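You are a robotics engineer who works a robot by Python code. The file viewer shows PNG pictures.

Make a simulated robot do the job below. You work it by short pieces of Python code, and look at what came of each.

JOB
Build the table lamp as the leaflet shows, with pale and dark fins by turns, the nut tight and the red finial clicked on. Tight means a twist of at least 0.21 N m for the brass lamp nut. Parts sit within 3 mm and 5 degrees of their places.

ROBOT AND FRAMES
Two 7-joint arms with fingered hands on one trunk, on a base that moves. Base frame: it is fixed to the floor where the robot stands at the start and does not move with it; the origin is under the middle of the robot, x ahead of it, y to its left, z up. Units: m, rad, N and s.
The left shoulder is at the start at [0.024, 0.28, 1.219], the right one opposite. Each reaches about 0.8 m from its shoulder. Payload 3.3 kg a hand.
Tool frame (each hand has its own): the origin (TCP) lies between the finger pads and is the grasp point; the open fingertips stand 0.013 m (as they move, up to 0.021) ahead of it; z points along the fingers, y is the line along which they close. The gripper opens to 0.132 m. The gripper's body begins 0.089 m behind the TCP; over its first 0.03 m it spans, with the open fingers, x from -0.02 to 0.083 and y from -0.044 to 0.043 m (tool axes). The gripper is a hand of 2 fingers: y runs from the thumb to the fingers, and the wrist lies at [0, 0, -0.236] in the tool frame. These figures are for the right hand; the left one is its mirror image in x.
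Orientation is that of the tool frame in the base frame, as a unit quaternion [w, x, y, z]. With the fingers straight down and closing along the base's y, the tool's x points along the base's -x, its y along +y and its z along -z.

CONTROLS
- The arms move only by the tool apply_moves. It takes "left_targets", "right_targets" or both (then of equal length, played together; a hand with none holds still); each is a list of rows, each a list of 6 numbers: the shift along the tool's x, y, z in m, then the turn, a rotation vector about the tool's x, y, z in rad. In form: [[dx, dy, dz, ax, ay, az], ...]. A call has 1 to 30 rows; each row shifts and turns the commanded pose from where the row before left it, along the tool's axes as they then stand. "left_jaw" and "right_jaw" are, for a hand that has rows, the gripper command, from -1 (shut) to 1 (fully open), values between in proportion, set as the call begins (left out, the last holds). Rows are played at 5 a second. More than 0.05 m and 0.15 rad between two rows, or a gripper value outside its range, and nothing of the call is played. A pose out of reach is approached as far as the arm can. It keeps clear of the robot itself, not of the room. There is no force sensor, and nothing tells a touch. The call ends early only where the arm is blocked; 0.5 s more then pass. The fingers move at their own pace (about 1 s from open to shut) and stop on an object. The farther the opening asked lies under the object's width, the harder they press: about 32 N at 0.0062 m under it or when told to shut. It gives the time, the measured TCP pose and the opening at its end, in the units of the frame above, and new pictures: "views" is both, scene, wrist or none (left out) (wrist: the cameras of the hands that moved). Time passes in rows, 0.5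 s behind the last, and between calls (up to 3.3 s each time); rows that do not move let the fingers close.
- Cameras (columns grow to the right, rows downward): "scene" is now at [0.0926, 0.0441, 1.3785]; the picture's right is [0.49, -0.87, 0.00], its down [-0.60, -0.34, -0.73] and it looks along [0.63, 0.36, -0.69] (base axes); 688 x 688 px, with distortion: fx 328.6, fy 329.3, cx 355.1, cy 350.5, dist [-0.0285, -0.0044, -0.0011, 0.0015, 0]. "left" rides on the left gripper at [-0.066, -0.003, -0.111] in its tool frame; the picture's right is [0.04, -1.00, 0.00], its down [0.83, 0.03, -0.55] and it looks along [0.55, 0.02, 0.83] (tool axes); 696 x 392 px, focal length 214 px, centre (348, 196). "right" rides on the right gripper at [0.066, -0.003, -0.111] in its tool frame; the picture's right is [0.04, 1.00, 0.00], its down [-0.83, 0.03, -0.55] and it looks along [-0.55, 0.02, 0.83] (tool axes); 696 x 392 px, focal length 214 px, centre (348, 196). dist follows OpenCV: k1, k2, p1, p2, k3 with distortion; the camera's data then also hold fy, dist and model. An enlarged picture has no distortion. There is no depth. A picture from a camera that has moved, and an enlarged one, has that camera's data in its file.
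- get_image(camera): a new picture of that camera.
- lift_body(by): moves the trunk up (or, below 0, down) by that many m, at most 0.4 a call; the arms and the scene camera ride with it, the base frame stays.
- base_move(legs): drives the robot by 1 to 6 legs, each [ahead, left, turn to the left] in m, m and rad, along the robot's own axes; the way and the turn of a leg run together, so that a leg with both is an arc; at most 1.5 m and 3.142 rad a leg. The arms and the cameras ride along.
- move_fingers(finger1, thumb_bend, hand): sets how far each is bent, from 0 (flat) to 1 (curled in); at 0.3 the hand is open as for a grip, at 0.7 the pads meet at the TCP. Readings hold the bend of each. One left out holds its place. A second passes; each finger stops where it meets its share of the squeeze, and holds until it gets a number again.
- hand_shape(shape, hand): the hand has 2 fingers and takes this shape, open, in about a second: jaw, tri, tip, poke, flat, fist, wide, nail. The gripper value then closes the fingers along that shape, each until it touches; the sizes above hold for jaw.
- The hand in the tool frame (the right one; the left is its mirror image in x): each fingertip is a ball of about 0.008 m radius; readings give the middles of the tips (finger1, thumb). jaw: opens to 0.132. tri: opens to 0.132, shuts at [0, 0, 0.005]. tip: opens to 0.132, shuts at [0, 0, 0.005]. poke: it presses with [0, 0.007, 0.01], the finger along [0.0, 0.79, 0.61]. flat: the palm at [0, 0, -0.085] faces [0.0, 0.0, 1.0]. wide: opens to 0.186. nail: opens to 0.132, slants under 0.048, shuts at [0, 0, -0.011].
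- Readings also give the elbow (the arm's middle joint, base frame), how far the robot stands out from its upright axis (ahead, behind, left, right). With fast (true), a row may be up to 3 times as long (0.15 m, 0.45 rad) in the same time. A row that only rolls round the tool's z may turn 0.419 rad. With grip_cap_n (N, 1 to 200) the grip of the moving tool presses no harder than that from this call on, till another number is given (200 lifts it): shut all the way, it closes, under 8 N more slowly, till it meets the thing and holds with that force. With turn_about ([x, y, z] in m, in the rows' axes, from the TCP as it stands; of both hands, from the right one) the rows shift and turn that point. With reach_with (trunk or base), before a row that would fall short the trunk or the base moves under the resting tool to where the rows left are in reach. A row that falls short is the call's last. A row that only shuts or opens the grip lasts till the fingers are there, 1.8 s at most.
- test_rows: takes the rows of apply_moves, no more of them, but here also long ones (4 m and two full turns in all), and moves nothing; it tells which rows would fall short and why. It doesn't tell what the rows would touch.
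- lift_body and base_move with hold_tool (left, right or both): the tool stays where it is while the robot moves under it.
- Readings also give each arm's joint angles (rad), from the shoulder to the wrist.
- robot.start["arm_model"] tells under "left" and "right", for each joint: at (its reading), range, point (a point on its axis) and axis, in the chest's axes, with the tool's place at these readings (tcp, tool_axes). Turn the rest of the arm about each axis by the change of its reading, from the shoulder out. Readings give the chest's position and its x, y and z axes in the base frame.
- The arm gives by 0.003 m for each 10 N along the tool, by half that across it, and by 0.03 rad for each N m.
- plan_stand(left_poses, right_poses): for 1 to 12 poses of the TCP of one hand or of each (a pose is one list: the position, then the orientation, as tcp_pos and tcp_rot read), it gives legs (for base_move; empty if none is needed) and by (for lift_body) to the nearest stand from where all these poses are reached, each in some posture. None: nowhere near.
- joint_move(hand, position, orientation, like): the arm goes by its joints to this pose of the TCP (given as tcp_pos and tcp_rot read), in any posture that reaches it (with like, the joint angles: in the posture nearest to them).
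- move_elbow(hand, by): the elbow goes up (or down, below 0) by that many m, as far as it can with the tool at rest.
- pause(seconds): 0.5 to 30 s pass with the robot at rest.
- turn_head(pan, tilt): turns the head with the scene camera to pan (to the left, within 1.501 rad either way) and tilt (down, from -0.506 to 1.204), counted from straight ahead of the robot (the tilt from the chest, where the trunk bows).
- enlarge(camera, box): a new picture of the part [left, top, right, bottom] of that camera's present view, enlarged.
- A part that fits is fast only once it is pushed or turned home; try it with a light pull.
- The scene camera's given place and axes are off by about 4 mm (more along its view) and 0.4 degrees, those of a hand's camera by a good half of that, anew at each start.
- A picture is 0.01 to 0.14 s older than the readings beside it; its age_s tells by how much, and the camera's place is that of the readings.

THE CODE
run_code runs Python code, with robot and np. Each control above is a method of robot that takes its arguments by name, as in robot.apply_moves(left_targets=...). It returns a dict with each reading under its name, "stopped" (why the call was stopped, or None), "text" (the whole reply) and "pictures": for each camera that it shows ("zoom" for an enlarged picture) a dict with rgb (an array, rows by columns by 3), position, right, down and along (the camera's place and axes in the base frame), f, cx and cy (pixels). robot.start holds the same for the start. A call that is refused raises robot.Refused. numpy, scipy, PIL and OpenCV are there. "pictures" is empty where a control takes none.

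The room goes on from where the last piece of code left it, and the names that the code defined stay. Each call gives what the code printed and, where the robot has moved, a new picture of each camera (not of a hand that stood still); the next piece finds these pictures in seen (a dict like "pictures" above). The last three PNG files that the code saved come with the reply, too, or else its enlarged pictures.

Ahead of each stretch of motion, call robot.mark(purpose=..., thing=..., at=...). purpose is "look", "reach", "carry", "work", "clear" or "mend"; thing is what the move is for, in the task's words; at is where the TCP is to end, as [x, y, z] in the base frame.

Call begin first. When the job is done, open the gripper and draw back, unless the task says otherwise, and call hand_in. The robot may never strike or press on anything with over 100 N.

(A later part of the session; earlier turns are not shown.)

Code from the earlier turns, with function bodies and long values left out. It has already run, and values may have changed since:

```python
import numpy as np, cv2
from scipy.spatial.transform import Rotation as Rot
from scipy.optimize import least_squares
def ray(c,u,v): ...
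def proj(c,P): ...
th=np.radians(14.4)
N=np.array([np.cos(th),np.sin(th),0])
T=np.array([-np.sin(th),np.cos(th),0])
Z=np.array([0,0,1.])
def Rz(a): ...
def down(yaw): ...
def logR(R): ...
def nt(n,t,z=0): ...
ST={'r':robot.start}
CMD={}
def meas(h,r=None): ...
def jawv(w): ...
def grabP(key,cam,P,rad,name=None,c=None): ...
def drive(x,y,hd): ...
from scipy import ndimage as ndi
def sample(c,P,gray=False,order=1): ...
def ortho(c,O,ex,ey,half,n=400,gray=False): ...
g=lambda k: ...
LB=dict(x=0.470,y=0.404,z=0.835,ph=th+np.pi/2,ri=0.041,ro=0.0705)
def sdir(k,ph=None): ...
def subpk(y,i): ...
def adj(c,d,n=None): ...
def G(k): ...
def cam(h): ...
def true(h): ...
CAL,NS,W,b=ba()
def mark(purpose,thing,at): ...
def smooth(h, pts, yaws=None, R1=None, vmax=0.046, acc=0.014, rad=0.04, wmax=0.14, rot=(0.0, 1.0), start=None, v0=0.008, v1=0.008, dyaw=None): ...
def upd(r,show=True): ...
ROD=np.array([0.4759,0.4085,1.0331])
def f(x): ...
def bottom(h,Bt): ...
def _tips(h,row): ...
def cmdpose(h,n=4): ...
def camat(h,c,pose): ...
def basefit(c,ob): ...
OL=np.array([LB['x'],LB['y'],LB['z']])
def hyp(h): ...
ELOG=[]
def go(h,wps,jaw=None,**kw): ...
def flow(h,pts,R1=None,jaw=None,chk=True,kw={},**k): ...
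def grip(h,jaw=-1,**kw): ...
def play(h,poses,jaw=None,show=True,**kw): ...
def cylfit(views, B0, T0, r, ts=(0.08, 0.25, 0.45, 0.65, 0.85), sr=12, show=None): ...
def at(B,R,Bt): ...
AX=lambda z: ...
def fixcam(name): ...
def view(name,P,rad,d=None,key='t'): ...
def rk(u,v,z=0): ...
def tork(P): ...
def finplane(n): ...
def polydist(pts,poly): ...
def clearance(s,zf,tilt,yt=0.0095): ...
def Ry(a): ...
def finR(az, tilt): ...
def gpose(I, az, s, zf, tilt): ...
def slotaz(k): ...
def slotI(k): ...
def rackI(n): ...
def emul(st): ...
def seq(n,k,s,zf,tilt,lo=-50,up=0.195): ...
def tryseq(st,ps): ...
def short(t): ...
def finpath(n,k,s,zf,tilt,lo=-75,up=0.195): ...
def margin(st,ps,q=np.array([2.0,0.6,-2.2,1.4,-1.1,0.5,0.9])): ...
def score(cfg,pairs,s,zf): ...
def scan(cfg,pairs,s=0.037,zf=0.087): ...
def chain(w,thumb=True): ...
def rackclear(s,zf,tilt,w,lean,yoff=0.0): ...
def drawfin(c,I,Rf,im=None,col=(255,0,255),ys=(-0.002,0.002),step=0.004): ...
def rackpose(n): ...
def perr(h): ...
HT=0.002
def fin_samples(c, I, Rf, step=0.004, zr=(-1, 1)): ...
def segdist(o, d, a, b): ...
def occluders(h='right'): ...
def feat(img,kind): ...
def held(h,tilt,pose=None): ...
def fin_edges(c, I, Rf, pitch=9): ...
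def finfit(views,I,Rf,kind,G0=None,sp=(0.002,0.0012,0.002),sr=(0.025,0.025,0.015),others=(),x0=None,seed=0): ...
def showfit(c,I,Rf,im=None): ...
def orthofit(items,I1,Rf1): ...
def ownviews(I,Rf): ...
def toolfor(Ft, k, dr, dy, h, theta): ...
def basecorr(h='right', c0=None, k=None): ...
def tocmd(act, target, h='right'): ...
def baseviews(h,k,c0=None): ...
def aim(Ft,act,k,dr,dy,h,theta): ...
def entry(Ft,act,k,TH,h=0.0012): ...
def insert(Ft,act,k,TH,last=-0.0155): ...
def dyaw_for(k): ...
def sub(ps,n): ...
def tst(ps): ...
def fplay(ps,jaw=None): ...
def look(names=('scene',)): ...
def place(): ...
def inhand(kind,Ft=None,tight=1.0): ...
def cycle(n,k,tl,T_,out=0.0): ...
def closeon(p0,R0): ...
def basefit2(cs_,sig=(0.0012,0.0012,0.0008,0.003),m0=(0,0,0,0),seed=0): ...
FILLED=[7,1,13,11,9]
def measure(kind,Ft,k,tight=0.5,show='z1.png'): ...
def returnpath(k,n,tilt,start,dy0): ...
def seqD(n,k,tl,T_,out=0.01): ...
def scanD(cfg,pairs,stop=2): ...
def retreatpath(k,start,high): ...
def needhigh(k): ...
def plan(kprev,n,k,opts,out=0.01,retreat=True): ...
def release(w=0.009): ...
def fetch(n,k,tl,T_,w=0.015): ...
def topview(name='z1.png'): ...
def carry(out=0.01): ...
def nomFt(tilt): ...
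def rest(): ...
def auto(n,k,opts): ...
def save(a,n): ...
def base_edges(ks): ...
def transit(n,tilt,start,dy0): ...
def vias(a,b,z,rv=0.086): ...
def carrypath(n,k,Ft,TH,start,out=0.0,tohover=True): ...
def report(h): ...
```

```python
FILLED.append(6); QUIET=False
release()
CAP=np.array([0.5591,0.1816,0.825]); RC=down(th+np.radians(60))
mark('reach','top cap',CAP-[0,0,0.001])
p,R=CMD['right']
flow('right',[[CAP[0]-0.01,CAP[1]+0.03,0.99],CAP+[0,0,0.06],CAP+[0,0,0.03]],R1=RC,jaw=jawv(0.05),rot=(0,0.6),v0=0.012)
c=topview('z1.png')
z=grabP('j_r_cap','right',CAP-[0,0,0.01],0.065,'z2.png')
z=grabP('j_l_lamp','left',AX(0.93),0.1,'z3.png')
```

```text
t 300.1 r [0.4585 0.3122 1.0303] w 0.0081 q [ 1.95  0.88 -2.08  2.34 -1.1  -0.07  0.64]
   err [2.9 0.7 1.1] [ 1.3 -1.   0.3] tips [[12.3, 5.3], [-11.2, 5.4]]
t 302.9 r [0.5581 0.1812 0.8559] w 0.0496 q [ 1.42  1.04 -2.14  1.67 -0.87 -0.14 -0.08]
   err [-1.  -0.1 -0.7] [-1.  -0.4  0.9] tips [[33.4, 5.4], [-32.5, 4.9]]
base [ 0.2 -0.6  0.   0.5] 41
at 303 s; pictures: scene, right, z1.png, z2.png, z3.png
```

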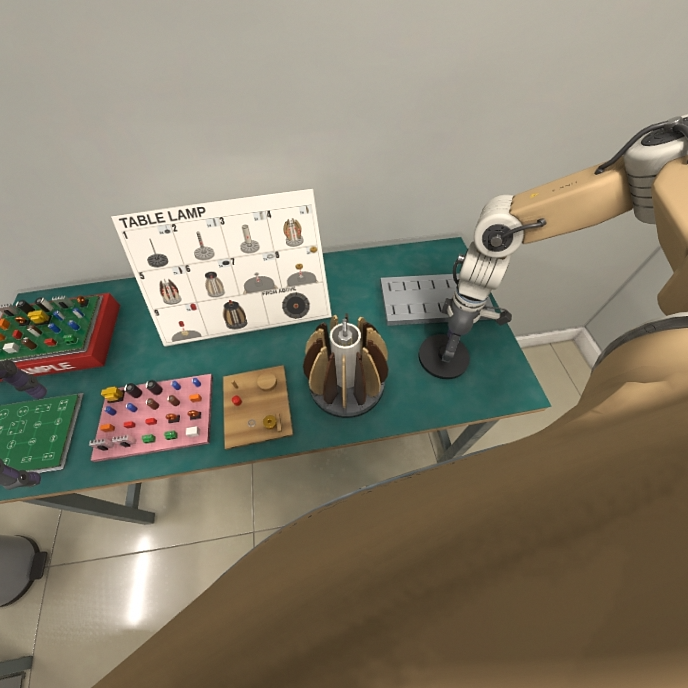

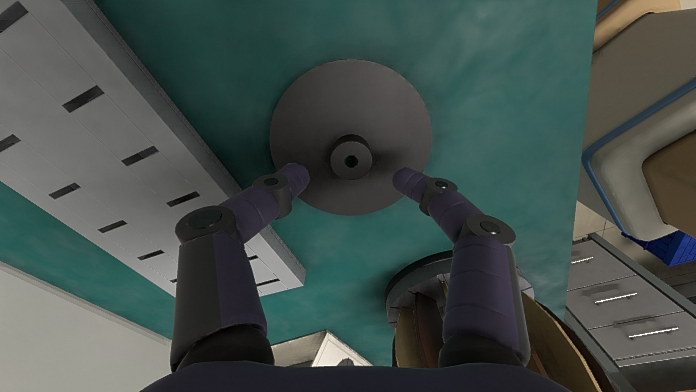

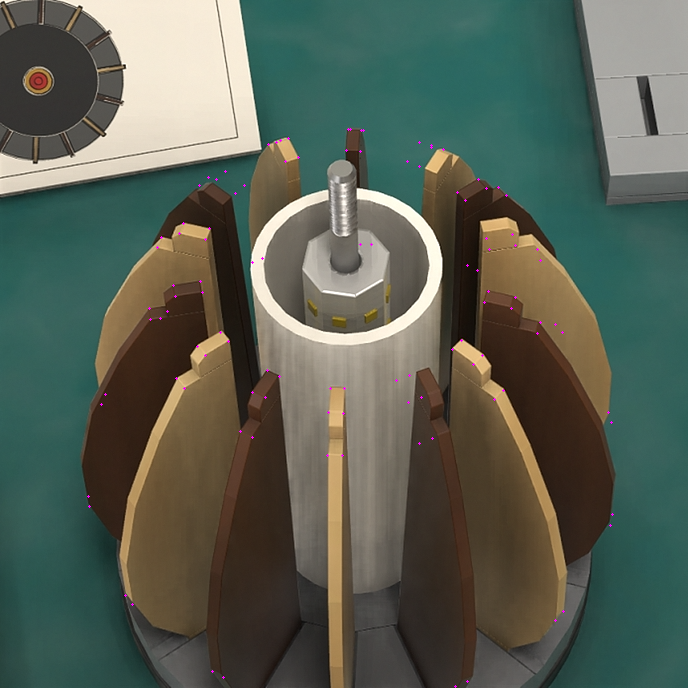

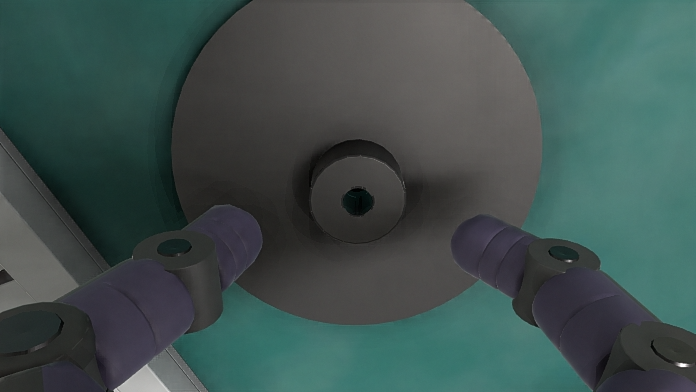

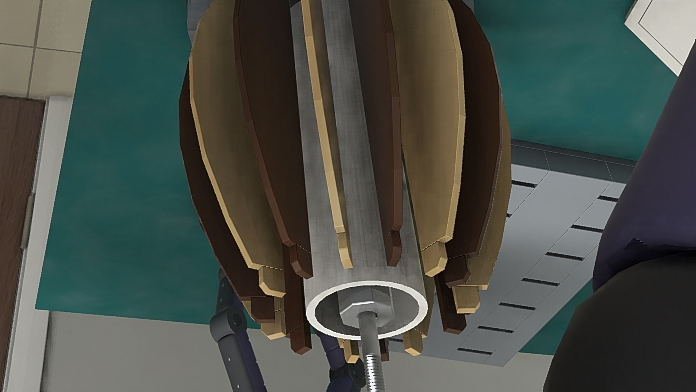

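```python
def tops(c,name,zt=None):
    zt=zt or LB['z']+0.1616; S=5000; im=ortho(c,AX(zt),-T,-N,0.062,621).astype(np.uint8).copy()
    for k in range(14):
        e,t=sdir(k); q=[(0.0422+s)*e+y*t for s,y in((0,-HT),(0,HT),(0.008,HT),(0.008,-HT))]
        pts=np.array([[310-S*(p@T),310-S*(p@N)] for p in q]); cv2.polylines(im,[np.round(pts).astype(np.int32)],True,(255,0,255),1)
        p=0.036*e; cv2.putText(im,str(k),(int(304-S*(p@T)),int(314-S*(p@N))),0,0.4,(255,255,0),1)
    save(im,name)
c=view('scene',AX(0.988),0.06); c['position']=c['position']-np.array([0.0002,-0.0006,0]); tops(c,'z1.png')
```

```text
at 303 s; pictures: z1.png
```

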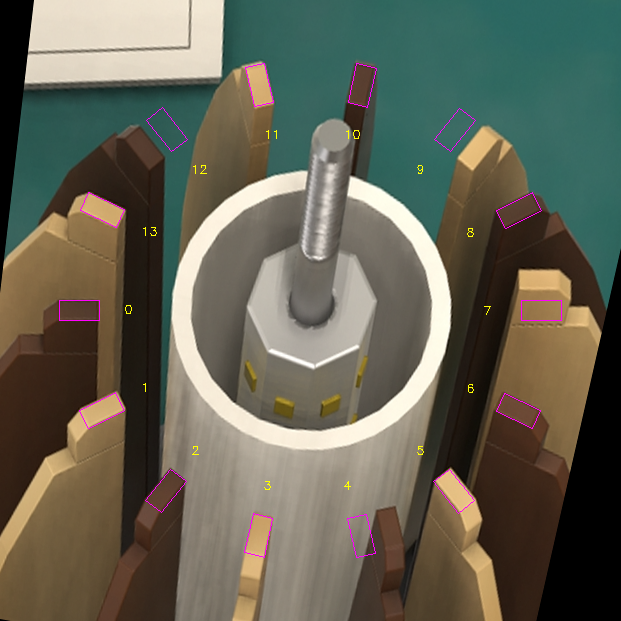

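```python
def circ3d(views,C0,r0,arcs=None,sr=0.002,fixr=False,sign=0):
    # horizontal circle from edge points in several views
    obs=[]
    for vi,c in enumerate(views):
        o=np.array(c['position']); away=np.arctan2(*(C0-o)[1::-1]); half=np.radians(180 if arcs is None else arcs[vi]); rr=np.arange(r0-sr,r0+sr,0.00005)
        for a in away+np.linspace(-half,half,70,endpoint=False):
            e=np.array([np.cos(a),np.sin(a),0]); I=sample(c,(C0+rr[:,None]*e)[None])[0]
            if I.min()<=0: continue
            gd=np.linalg.norm(ndi.gaussian_filter1d(np.log(I+10),3,axis=0,order=1),axis=1); i=gd.argmax()
            if 2<i<len(rr)-3 and gd[i]>0.004: obs.append((vi,ray(c,*proj(c,C0+(rr[0]+5e-5*subpk(gd,i))*e)[0])))
    O=np.array([o[1][0] for o in obs]); Dd=np.array([o[1][1] for o in obs]); vi=np.array([o[0] for o in obs])
    def f(x):
        P=O+Dd*((x[2]-O[:,2])/Dd[:,2])[:,None]; return np.r_[(np.linalg.norm(P[:,:2]-x[:2],axis=1)-x[3])/0.0003,(x[3]-r0)/(1e-5 if fixr else 0.01),(x[2]-C0[2])/0.01]
    s=least_squares(f,np.r_[C0,r0],loss='cauchy',x_scale=1e-3); return s.x,[(int((vi==v).sum()),int((np.abs(s.fun[:-2][vi==v])<2).sum())) for v in range(len(views))]
vs=[G(k) for k in('c_s_cap','c_r_cap','b_l_cap','zr5','c_l_cap')]
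print('disc',circ3d(vs,np.array([0.5591,0.1816,0.811]),0.060,[80]*5,0.003))
print('boss',circ3d(vs,np.array([0.5591,0.1816,0.825]),0.014,[180]*5,0.0015))
c=G('j_r_cap'); cb=adj(grabP('t','right',CAP,0.02),CAL['right']); save(cb['rgb'],'z1.png')
print(circ3d([c],np.array([0.5591,0.1816,0.811]),0.060,[120],0.003,True)); print(circ3d([cb],CAP,0.014,[180],0.002,True))
save(g('c_l_cap')['rgb'],'z2.png')
```

```text
disc (array([0.5585, 0.1819, 0.8114, 0.0598]), [(70, 66), (70, 70), (70, 70), (70, 36), (70, 60)])
boss (array([0.5585, 0.1817, 0.8248, 0.0145]), [(70, 69), (70, 68), (70, 67), (70, 51), (68, 52)])
(array([0.5576, 0.1812, 0.8122, 0.06  ]), [(70, 57)])
(array([0.5574, 0.1791, 0.8318, 0.014 ]), [(66, 63)])
at 303 s; pictures: z1.png, z2.png
```

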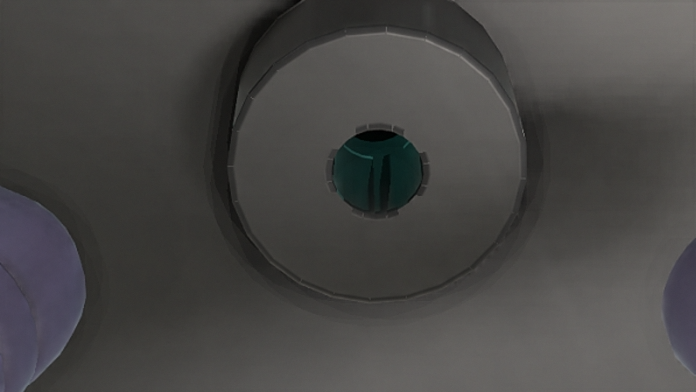

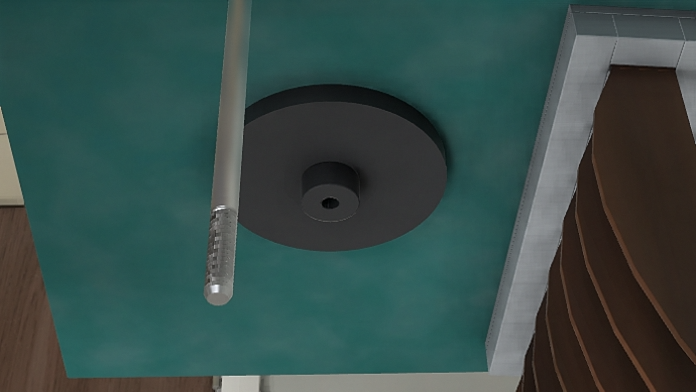

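```python
CAP=np.array([0.5583,0.1816,0.825]); gc=np.array([0.5582,0.1815,0.8243])
flow('right',[gc-0.5*perr('right')],R1=RC,jaw=jawv(0.041),chk=False,vmax=0.01,v1=0.004)
t=np.array(ST['r']['right_fingertips']); e=CMD['right'][0]+perr('right')-gc; print(e)
if abs(e[2])<0.002: grip('right',-1,grip_cap_n=18)
z=grabP('t','right',CAP-[0,0,0.01],0.04,'z1.png')
```

```text
t 304.1 r [0.5592 0.1818 0.826 ] w 0.0399 q [ 1.32  0.99 -2.14  1.58 -0.78 -0.14 -0.11]
   err [0.1 1.6 0.5] [0.5 0.2 1.6] tips [[28.3, 5.2], [-29.3, 4.8]]
[0.0007 0.0013 0.0009]
t 304.8 r [0.5582 0.1825 0.8244] w 0.0297 q [ 1.32  0.99 -2.14  1.58 -0.78 -0.15 -0.11]
   err [0.5 0.8 1.4] [-0.5  0.9 -0. ] tips [[21.3, 5.0], [-22.6, 5.5]]
at 305 s; pictures: scene, right, z1.png
```

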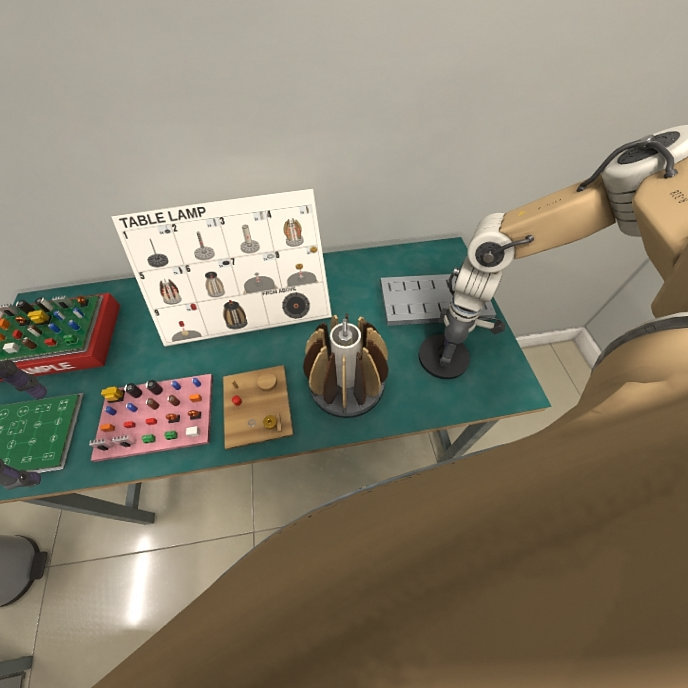

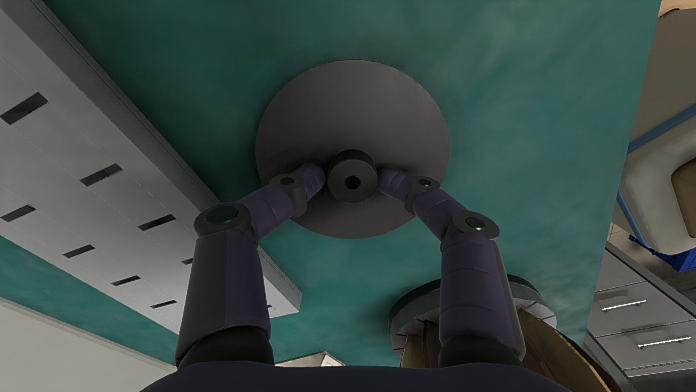

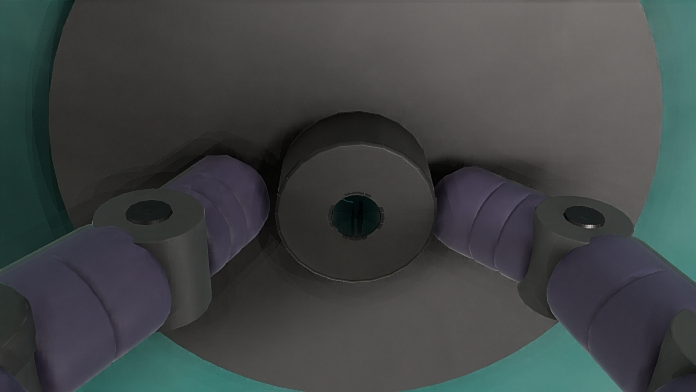

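```python
p,R=CMD['right']; mark('carry','top cap',AX(1.002))
play('right',[(p,R),(p+0.001*Z,R),(p+0.004*Z,R),(p+0.01*Z,R),(p+0.02*Z,R)],show='right'); report('right')
def ellipsefit(c,C0,n0,r,half=110,sr=0.003,fit_tilt=True,extra=None):
    # circle of known radius in one or more views: centre and tilt
    obs=[]; e1=np.cross(n0,[0,1.,0]); e1/=np.linalg.norm(e1); e2=np.cross(n0,e1)
    for cc,rr0,dz,hf in c:
        o=np.array(cc['position']); C=C0+dz*n0; away=np.arctan2((C-o)@e2,(C-o)@e1); rr=np.arange(rr0-sr,rr0+sr,0.00005)
        for a in away+np.radians(np.linspace(-hf,hf,60,endpoint=False)):
            e=np.cos(a)*e1+np.sin(a)*e2; I=sample(cc,(C+rr[:,None]*e)[None])[0]
            if I.min()<=0: continue
            gd=np.linalg.norm(ndi.gaussian_filter1d(np.log(I+10),3,axis=0,order=1),axis=1); i=gd.argmax()
            if 2<i<len(rr)-3 and gd[i]>0.004: obs.append((*ray(cc,*proj(cc,C+(rr[0]+5e-5*subpk(gd,i))*e)[0]),rr0,dz))
    O=np.array([o[0] for o in obs]); Dd=np.array([o[1] for o in obs]); R_=np.array([o[2] for o in obs]); DZ=np.array([o[3] for o in obs])
    def f(x):
        n=n0+x[3]*e1+x[4]*e2; n/=np.linalg.norm(n); C=C0+x[:3]+DZ[:,None]*n; P=O+Dd*(((C-O)@n)/(Dd@n))[:,None]
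        return np.r_[(np.linalg.norm(P-C,axis=1)-R_)/0.00025,x[:3]/0.004,x[3:]/0.05]
    s=least_squares(f,np.zeros(5),loss='cauchy',x_scale=[1e-3]*3+[1e-2]*2); n=n0+s.x[3]*e1+s.x[4]*e2
    return C0+s.x[:3],n/np.linalg.norm(n),(len(obs),int((np.abs(s.fun[:-5])<2).sum()))
def capfit(C0=None,n0=Z):
    p,R=true('right'); C0=p-0.013*Z if C0 is None else C0
    c1=adj(grabP('t','right',C0,0.07),CAL['right']); c2=adj(grabP('t','right',C0+0.014*Z,0.02),CAL['right'])
    for sr in(0.003,0.001): C0,n0,info=ellipsefit([(c1,0.0599,0,180),(c2,0.0149,0.0138,100),(c2,0.0045,0.0133,180)],C0,n0,0,sr=sr)
    print('cap in tool',(R.T@(C0-p)*1000).round(1),'tilt',n0,info); return C0,n0,c1,c2
C0,n0,c1,c2=capfit(); save(c1['rgb'],'z1.png')
```

```text
t 306.3 r [0.5584 0.1811 0.8431] w 0.0253 q [ 1.37  1.03 -2.13  1.64 -0.84 -0.15 -0.1 ]
   err [ 0.9 -0.5 -1.8] [-0.3 -0.5 -1.3] tips [[20.4, 3.4], [-19.1, 3.3]]
cap in tool [ 0.6  0.5 11.5] tilt [-0.0006  0.0099  1.    ] (170, 141)
at 306 s; pictures: scene, right, z1.png
```

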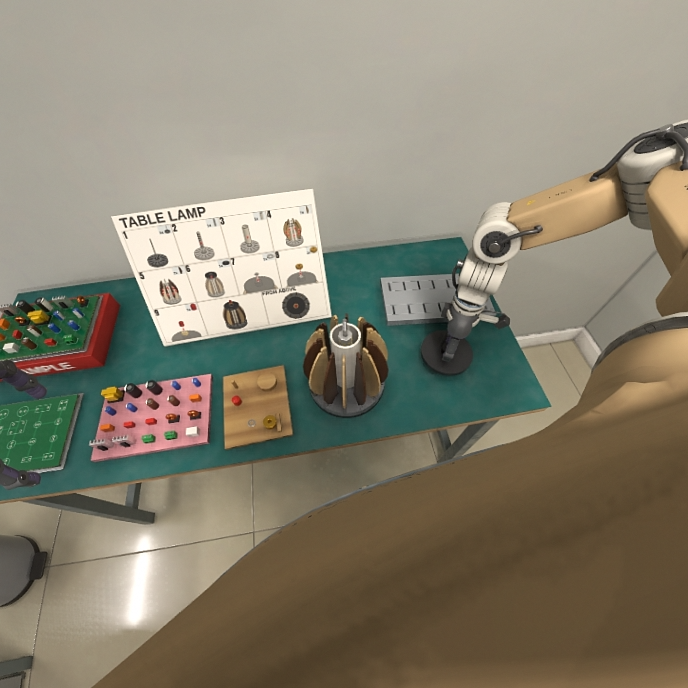

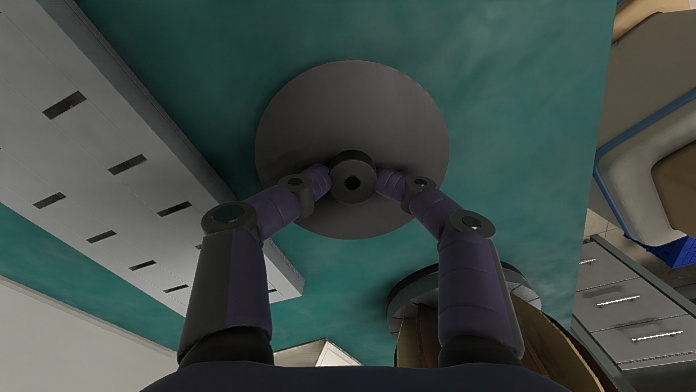

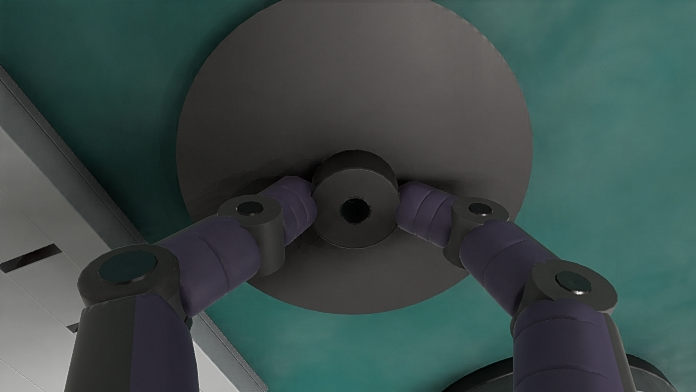

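```python
p,R=CMD['right']; pr,Rr=true('right'); Ct=Rr.T@(C0-pr); nt_=Rr.T@n0
tg=AX(1.066)-R@Ct
flow('right',[p+0.06*Z,p+(tg-p)*[0.2,0.2,0]+[0,0,1.09-p[2]],tg+0.008*Z,tg],R1=RC,rad=0.04,v1=0.005,acc=0.01)
pr,Rr=true('right'); C0,n0,c1,c2=capfit(pr+Rr@Ct,Rr@nt_); print('right cam',C0-AX(0))
cs=view('scene',AX(1.04),0.08); cl=view('left',AX(1.045),0.045)
im=cl['rgb'].copy(); print(proj(cl,ROD)); save(im,'z2.png'); save(cs['rgb'],'z1.png')
z=grabP('t','right',AX(0.9),0.12,'z3.png')
```

```text
t 309.5 r [0.4757 0.4103 1.0771] w 0.0253 q [ 2.01  0.4  -2.01  1.86 -1.21  0.3   0.74]
   err [-1.2  1.3 -1.1] [-0.8  1.4 -0.4] tips [[20.4, 3.4], [-17.9, 3.9]]
cap in tool [ 0.2  0.5 11.5] tilt [0.0038 0.0122 0.9999] (170, 144)
right cam [-0.0012  0.0016  1.065 ]
[[335.2998 132.4268]]
at 310 s; pictures: scene, right, z2.png, z1.png, z3.png
```

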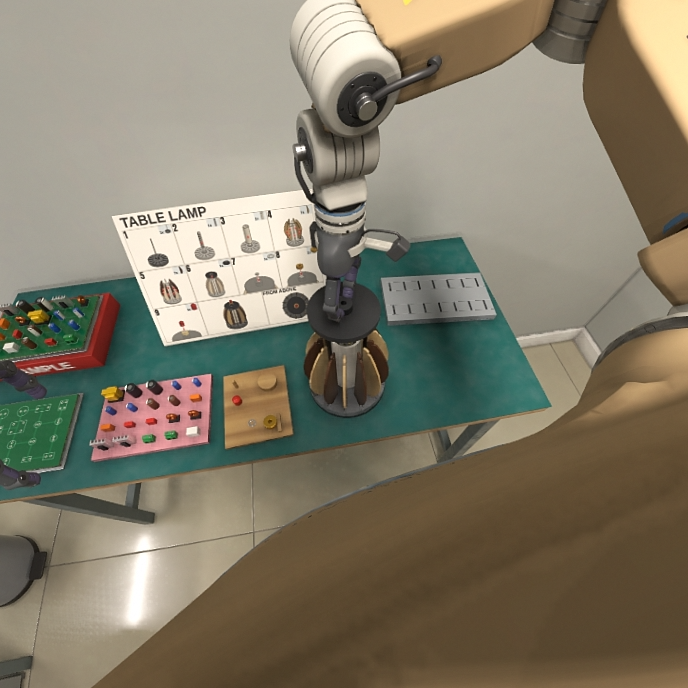

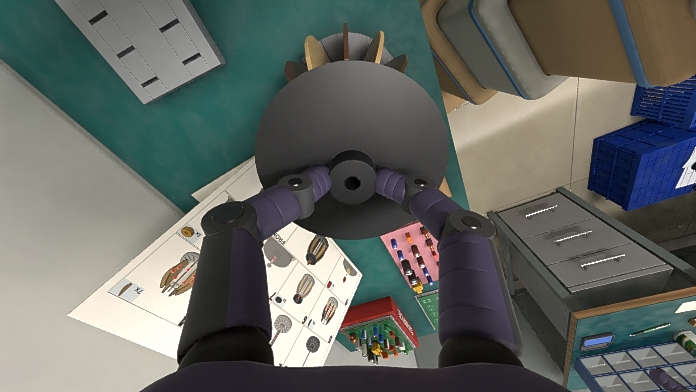

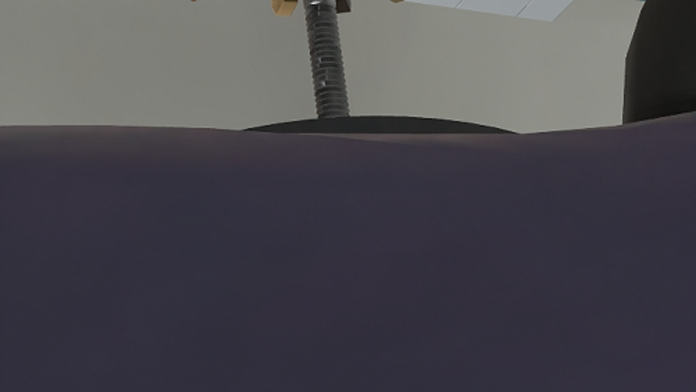

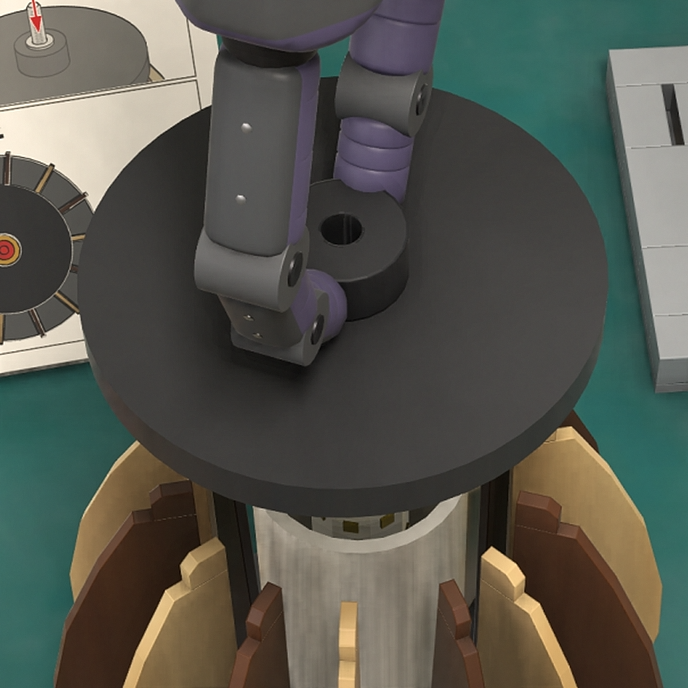

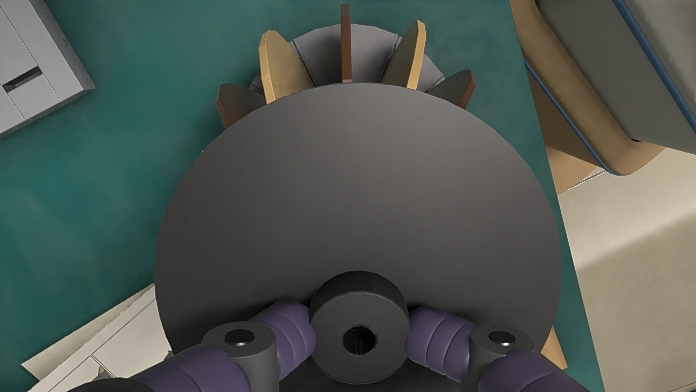

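```python
UP=[0,1,2,3,5,6,8,10,11,13]
def regfins(c,ks,zmin=0.13,rng=0.002):
    # picture shift that lays the model of the upright fins on the picture
    S=[];lg=np.log(c['rgb'].astype(np.float32)+12); Js=[]
    for k in ks:
        I,Rf=slotI(k)-0.0001*sdir(k)[0],Rz(slotaz(k))
        for q,nn,sil,_ in fin_edges(c,I,Rf,5):
            if q[2]<zmin: continue
            u=proj(c,I+Rf@q)[0]; s=np.arange(-20,20.01,0.5); pts=(u+s[:,None]*nn).astype(np.float32)[None]
            p_=cv2.remap(lg,pts[...,0],pts[...,1],cv2.INTER_LINEAR)[0]; gc=np.linalg.norm(ndi.gaussian_filter1d(p_,1.6,axis=0,order=1),axis=1)
            S.append(np.tanh(gc/0.05)*(gc/ndi.maximum_filter1d(gc+1e-6,7))**2); Js.append(nn)
    S=ndi.gaussian_filter1d(np.array(S),1,axis=1); Js=np.array(Js); gr=np.array([(a,b) for a in np.arange(-12,12.1,0.25) for b in np.arange(-12,12.1,0.25)])
    i=np.clip(np.round((gr@Js.T+20)*2).astype(int),0,80); t=S[np.arange(len(Js)),i].mean(1); d=gr[t.argmax()]
    o=dict(c); o['cx']=c['cx']+d[0]; o['cy']=c['cy']+d[1]; print('shift',d,round(t.max(),2),len(Js)); return o
cs2=regfins(cs,[0,1,2,3,5,6])
bv=[adj(grabP('t','right',OL+0.06*sdir(6)[0],0.05),CAL['right'])]; x,sc=basefit2(bv,sig=(0.0013,0.0013,0.0005,0.0012),m0=(0,0,0.0022,0)); print(x,sc)
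cr2=regfins(bv[0],[4+1,6,8],zmin=0.02)
Cs,ns,info=ellipsefit([(cs2,0.0599,0,95),(cs2,0.0149,0.0138,80),(cs2,0.0045,0.0133,180)],C0,n0,0,sr=0.002); print('scene',Cs-AX(0),ns,info)
for z in(1.064,1.065,1.066): o=np.array(cs2['position']); print(z,o+(Cs-o)*(z-o[2])/(Cs[2]-o[2])-AX(0))
print('right',C0-AX(0)-x[:3]*0.6)
```

```text
shift [ 3.5 -1.5] 0.53 359
[ 0.0001 -0.0009  0.0022  0.0001] 17.614130471474358
shift [-0.25 -4.75] 0.26 396
scene [-0.0008  0.0021  1.0636] [0.0073 0.0022 1.    ] (176, 123)
1.064 [-0.0012  0.0021  1.064 ]
1.065 [-0.002  0.002  1.065]
1.066 [-0.0028  0.0019  1.066 ]
right [-0.0012  0.0022  1.0637]
at 310 s; pictures: 1401_zoom.png
```

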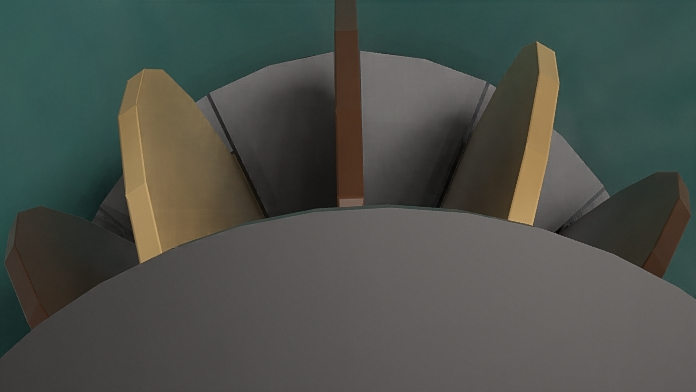

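```python
def capmeasure(zguess):
    pr,Rr=true('right'); C0,n0,c1,c2=capfit(pr+Rr@Ct,Rr@nt_); cs=regfins(view('scene',AX(zguess-0.02),0.08),[0,1,2,3,5,6],0.10)
    Cs,ns,info=ellipsefit([(cs,0.0599,0,95),(cs,0.0149,0.0138,80),(cs,0.0045,0.0133,180)],C0-0.001*Z,n0,0,sr=0.002)
    o=np.array(cs['position']); zz=0.5*(Cs[2]+C0[2]-0.0012); Cs=o+(Cs-o)*(zz-o[2])/(Cs[2]-o[2])
    print('right',C0-AX(0),'scene',Cs-AX(0),info); return 0.4*(C0-[0,-0.0005,0.0012])+0.6*Cs,n0,cs,c2
p,R=CMD['right']; R=Rot.from_rotvec(np.cross(np.array([0.004,0.008,1]),Z)).as_matrix()@R
go('right',[(p+[0.0011,-0.0021,-0.016],R,dict(n=3))])
C,n0,cs,c2=capmeasure(1.048)
```

```text
t 310.7 r [0.4773 0.4077 1.0607] w 0.0253 q [ 1.98  0.42 -2.02  1.87 -1.19  0.26  0.74]
   err [0.5 1.5 0.3] [-0.3  0.9 -0.8] tips [[20.4, 3.4], [-17.9, 3.9]]
cap in tool [ 0.2  0.5 11.5] tilt [-0.0056  0.0082  1.    ] (169, 151)
shift [ 3.  -1.5] 0.47 511
right [ 0.0018 -0.0002  1.0503] scene [0.0012 0.0002 1.0484] (179, 131)
at 311 s; pictures: scene, right, 1407_zoom.png, 1409_zoom.png, 1411_zoom.png
```

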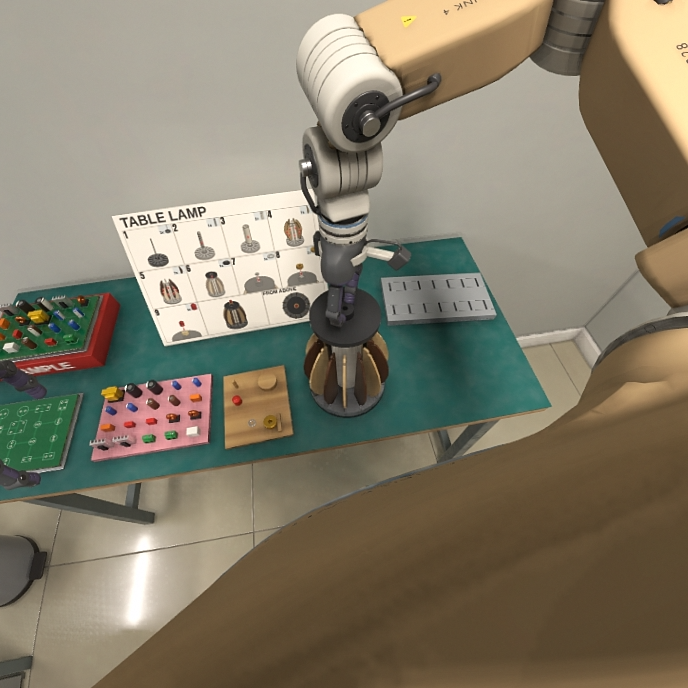

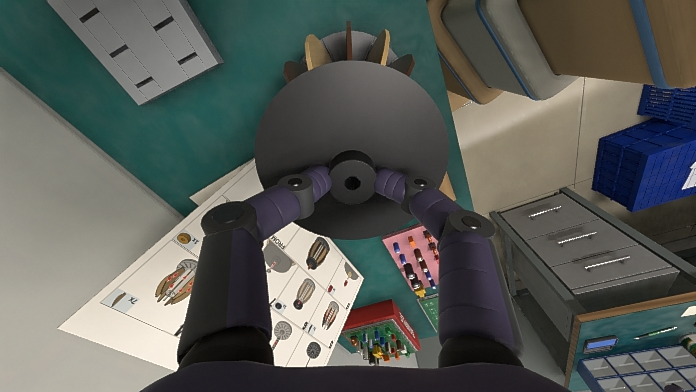

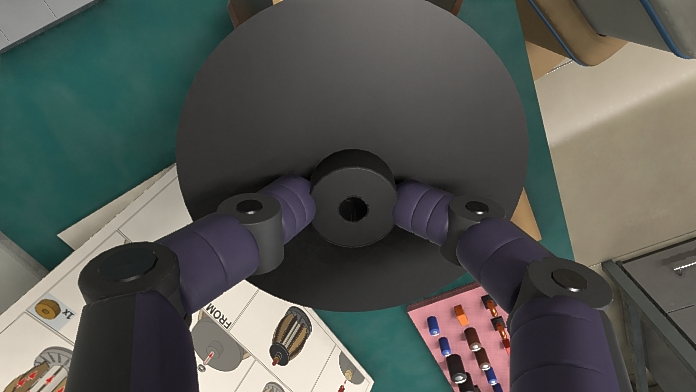

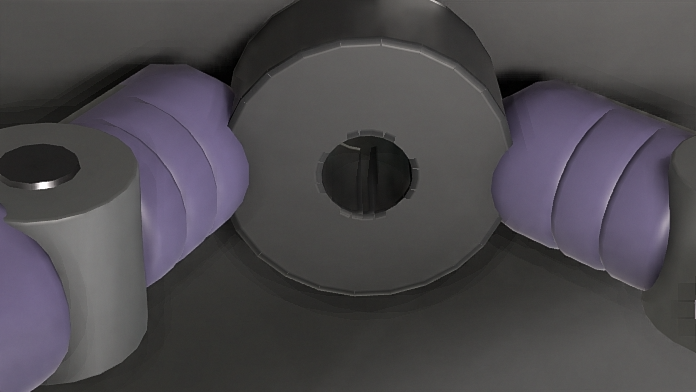

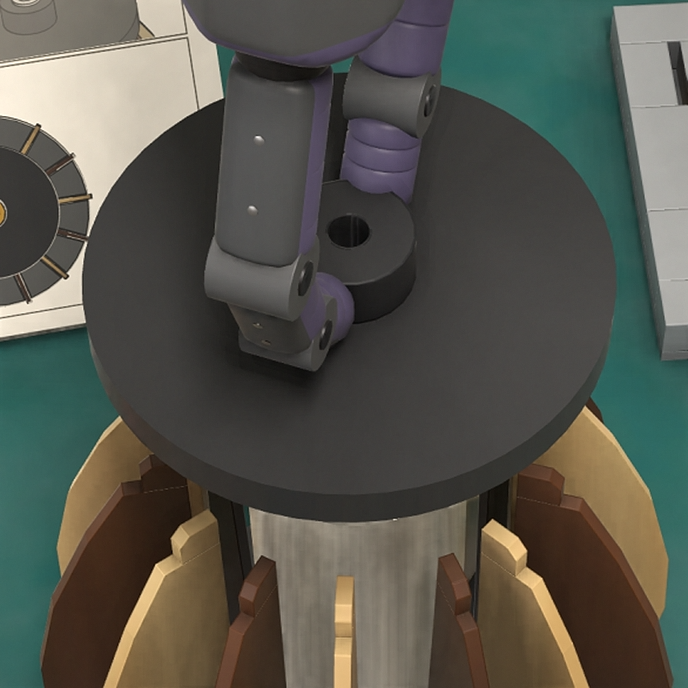

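```python
p,R=CMD['right']; e=(C-AX(0))*[0.85,0.85,0]
go('right',[(p-e-0.002*Z,R,dict(n=1)),(p-e-0.014*Z,R,dict(n=4))])
if perr('right')[2]<0.0025:
    p,R=CMD['right']; go('right',[(p-0.0335*Z,R,dict(n=5))])
C,n0,cs,c2=capmeasure(1.0)
save(c2['rgb'],'z1.png'); cl=view('left',AX(0.99),0.04); save(cl['rgb'],'z2.png')
```

```text
t 312.0 r [0.4751 0.4092 1.0476] w 0.0253 q [ 1.94  0.41 -2.03  1.87 -1.17  0.22  0.75]
   err [-0.7  2.7 -0.5] [-1.3  2.6  0.1] tips [[20.4, 3.4], [-17.9, 3.9]]
t 313.5 r [0.4756 0.4067 1.0146] w 0.0253 q [ 1.86  0.4  -2.06  1.85 -1.14  0.14  0.74]
   err [-0.7  1.7  0.5] [-0.8  0.1  0.6] tips [[20.4, 3.4], [-18.4, 3.8]]
cap in tool [-0.   0.2 11.4] tilt [-0.0084 -0.0105  0.9999] (166, 124)
shift [ 3. -2.] 0.3 668
right [-0.0004 -0.      1.0031] scene [-0.0006  0.      1.0018] (167, 100)
at 313 s; pictures: scene, right, z1.png, z2.png
```

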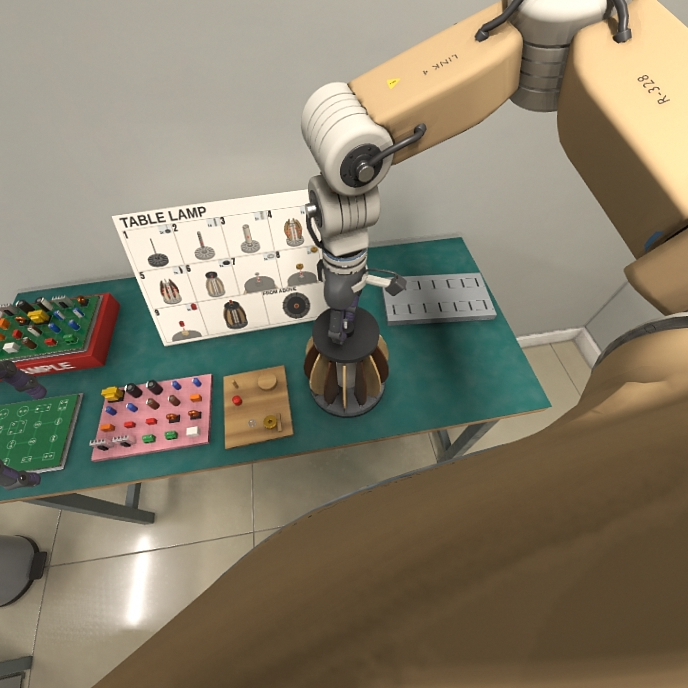

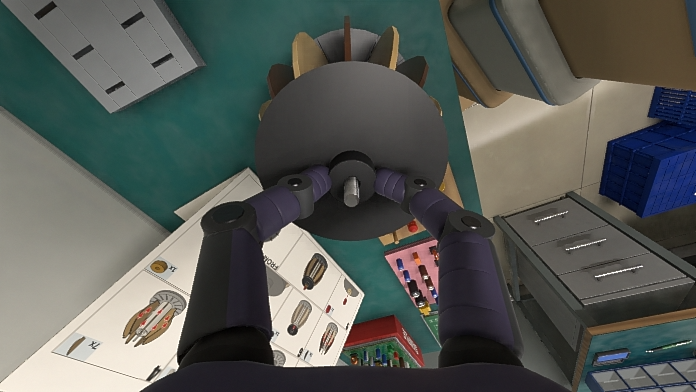

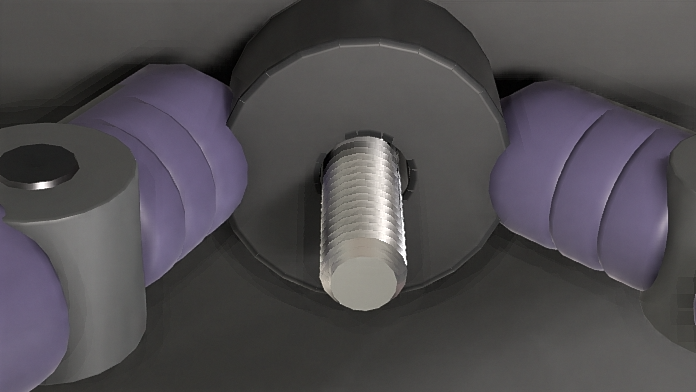

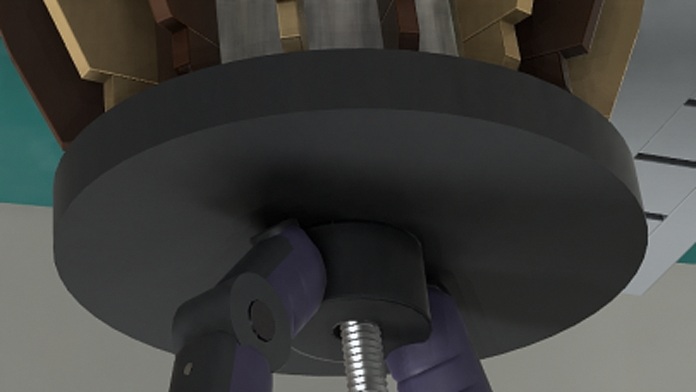

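```python
p,R=CMD['right']
go('right',[(p-0.012*Z+[0.0004,0,0],R,dict(n=5))])
C,n0,cs,c2=capmeasure(0.992)
cl=view('left',AX(0.985),0.04); save(cl['rgb'],'z2.png'); save(cs['rgb'],'z1.png')
```

```text
t 314.7 r [0.4759 0.4062 1.0059] w 0.0253 q [ 1.84  0.4  -2.07  1.84 -1.12  0.12  0.73]
   err [0.4 0.4 2.4] [-0.9 -0.4  3.9] tips [[18.5, 3.9], [-18.4, 3.8]]
cap in tool [ 0.2  0.3 11.2] tilt [-0.0007  0.0123  0.9999] (169, 129)
shift [ 3. -2.] 0.28 692
right [ 0.001  -0.0016  0.9932] scene [ 0.0006 -0.      0.9922] (168, 107)
at 315 s; pictures: scene, right, z2.png, z1.png
```

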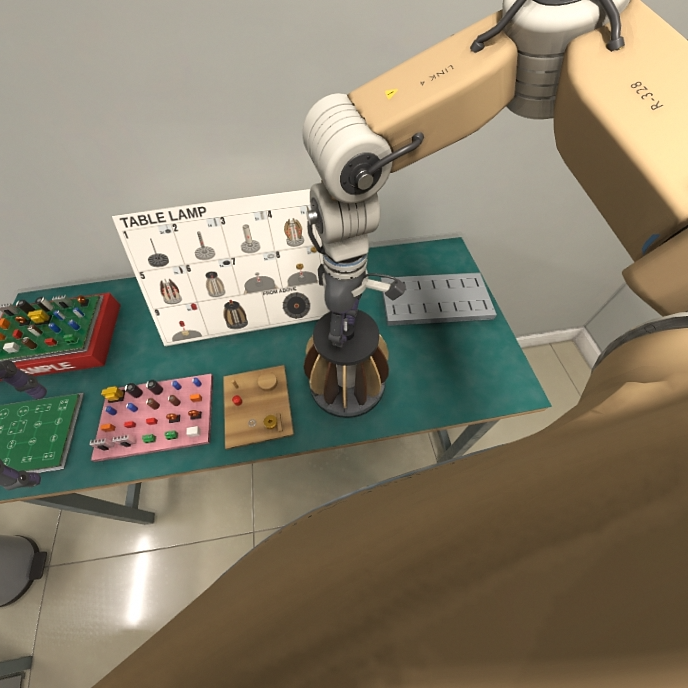

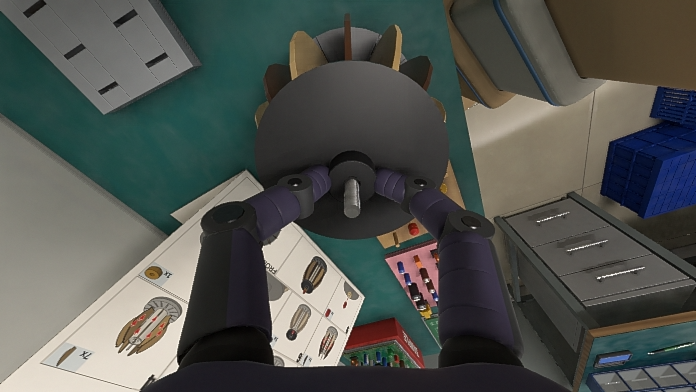

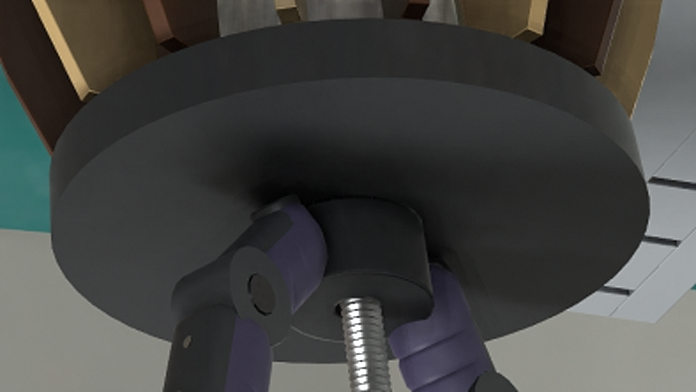

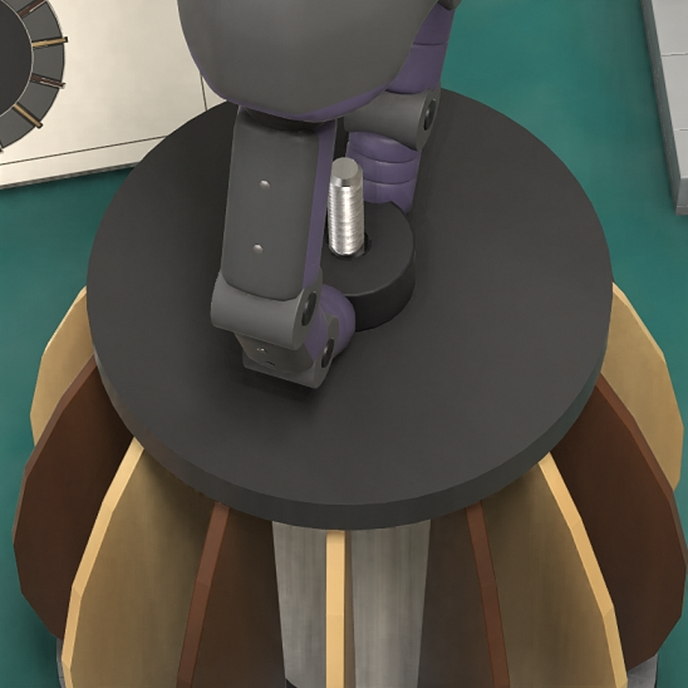

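```python
p,R=CMD['right']; mark('clear','top cap',AX(1.11))
ps=[(p+0.002*Z,R),(p+0.002*Z,R)]; ps+=smooth('right',[p+0.04*Z,AX(1.11)],R1=down(th+np.radians(104)),start=ps[-1],rot=(0.3,1))
play('right',ps,jaw=jawv(0.06),show='right'); report('right')
b=nt(0.21,0.205); ST4=(b[0],b[1],th+np.radians(5),0.12)
mark('reach','washer',W['washer'])
drive(*ST4[:3]); print(ST['r']['robot x, y, heading'],ST4)
r=upd(robot.turn_head(pan=0.2,tilt=1.0),False)
CMD['left']=cmdpose('left'); CMD['right']=cmdpose('right'); report('left'); report('right')
c=view('scene',AX(0.93),0.115); save(c['rgb'],'z1.png')
c=view('scene',0.5*(W['washer']+W['nut']),0.04,key='k_s'); save(c['rgb'],'z2.png')
c=view('right',AX(0.96),0.08); save(c['rgb'],'z3.png')
```

```text
t 317.8 r [0.4767 0.4085 1.1102] w 0.0599 q [ 2.12  0.4  -2.05  1.87 -1.19  0.41 -0.02]
   err [0.6 0.2 0.6] [0.8 0.  0.2] tips [[38.1, 6.2], [-38.8, 4.1]]
t 319.8 l [0.4345 0.5991 1.1008] w 0.103 q [ 2.18  0.45 -2.2   1.89 -1.08  0.4  -0.35] | r [0.5721 0.1877 1.111 ] w 0.0599 q [ 2.13  0.4  -2.05  1.87 -1.19  0.41 -0.02]
[0.147, 0.2524, 0.339] (np.float64(0.1524210369682173), np.float64(0.25078442433598885), np.float64(0.33859387488689996), 0.12)
   err [-0.7  1.3  1.8] [0.6 1.4 1. ] tips [[57.9, 5.3], [-58.5, 4.0]]
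   err [-1.6 -0.7 -0.4] [-1.   0.1  0. ] tips [[38.1, 6.2], [-38.8, 4.1]]
at 321 s; pictures: scene, right, left, z1.png, z2.png, z3.png
```

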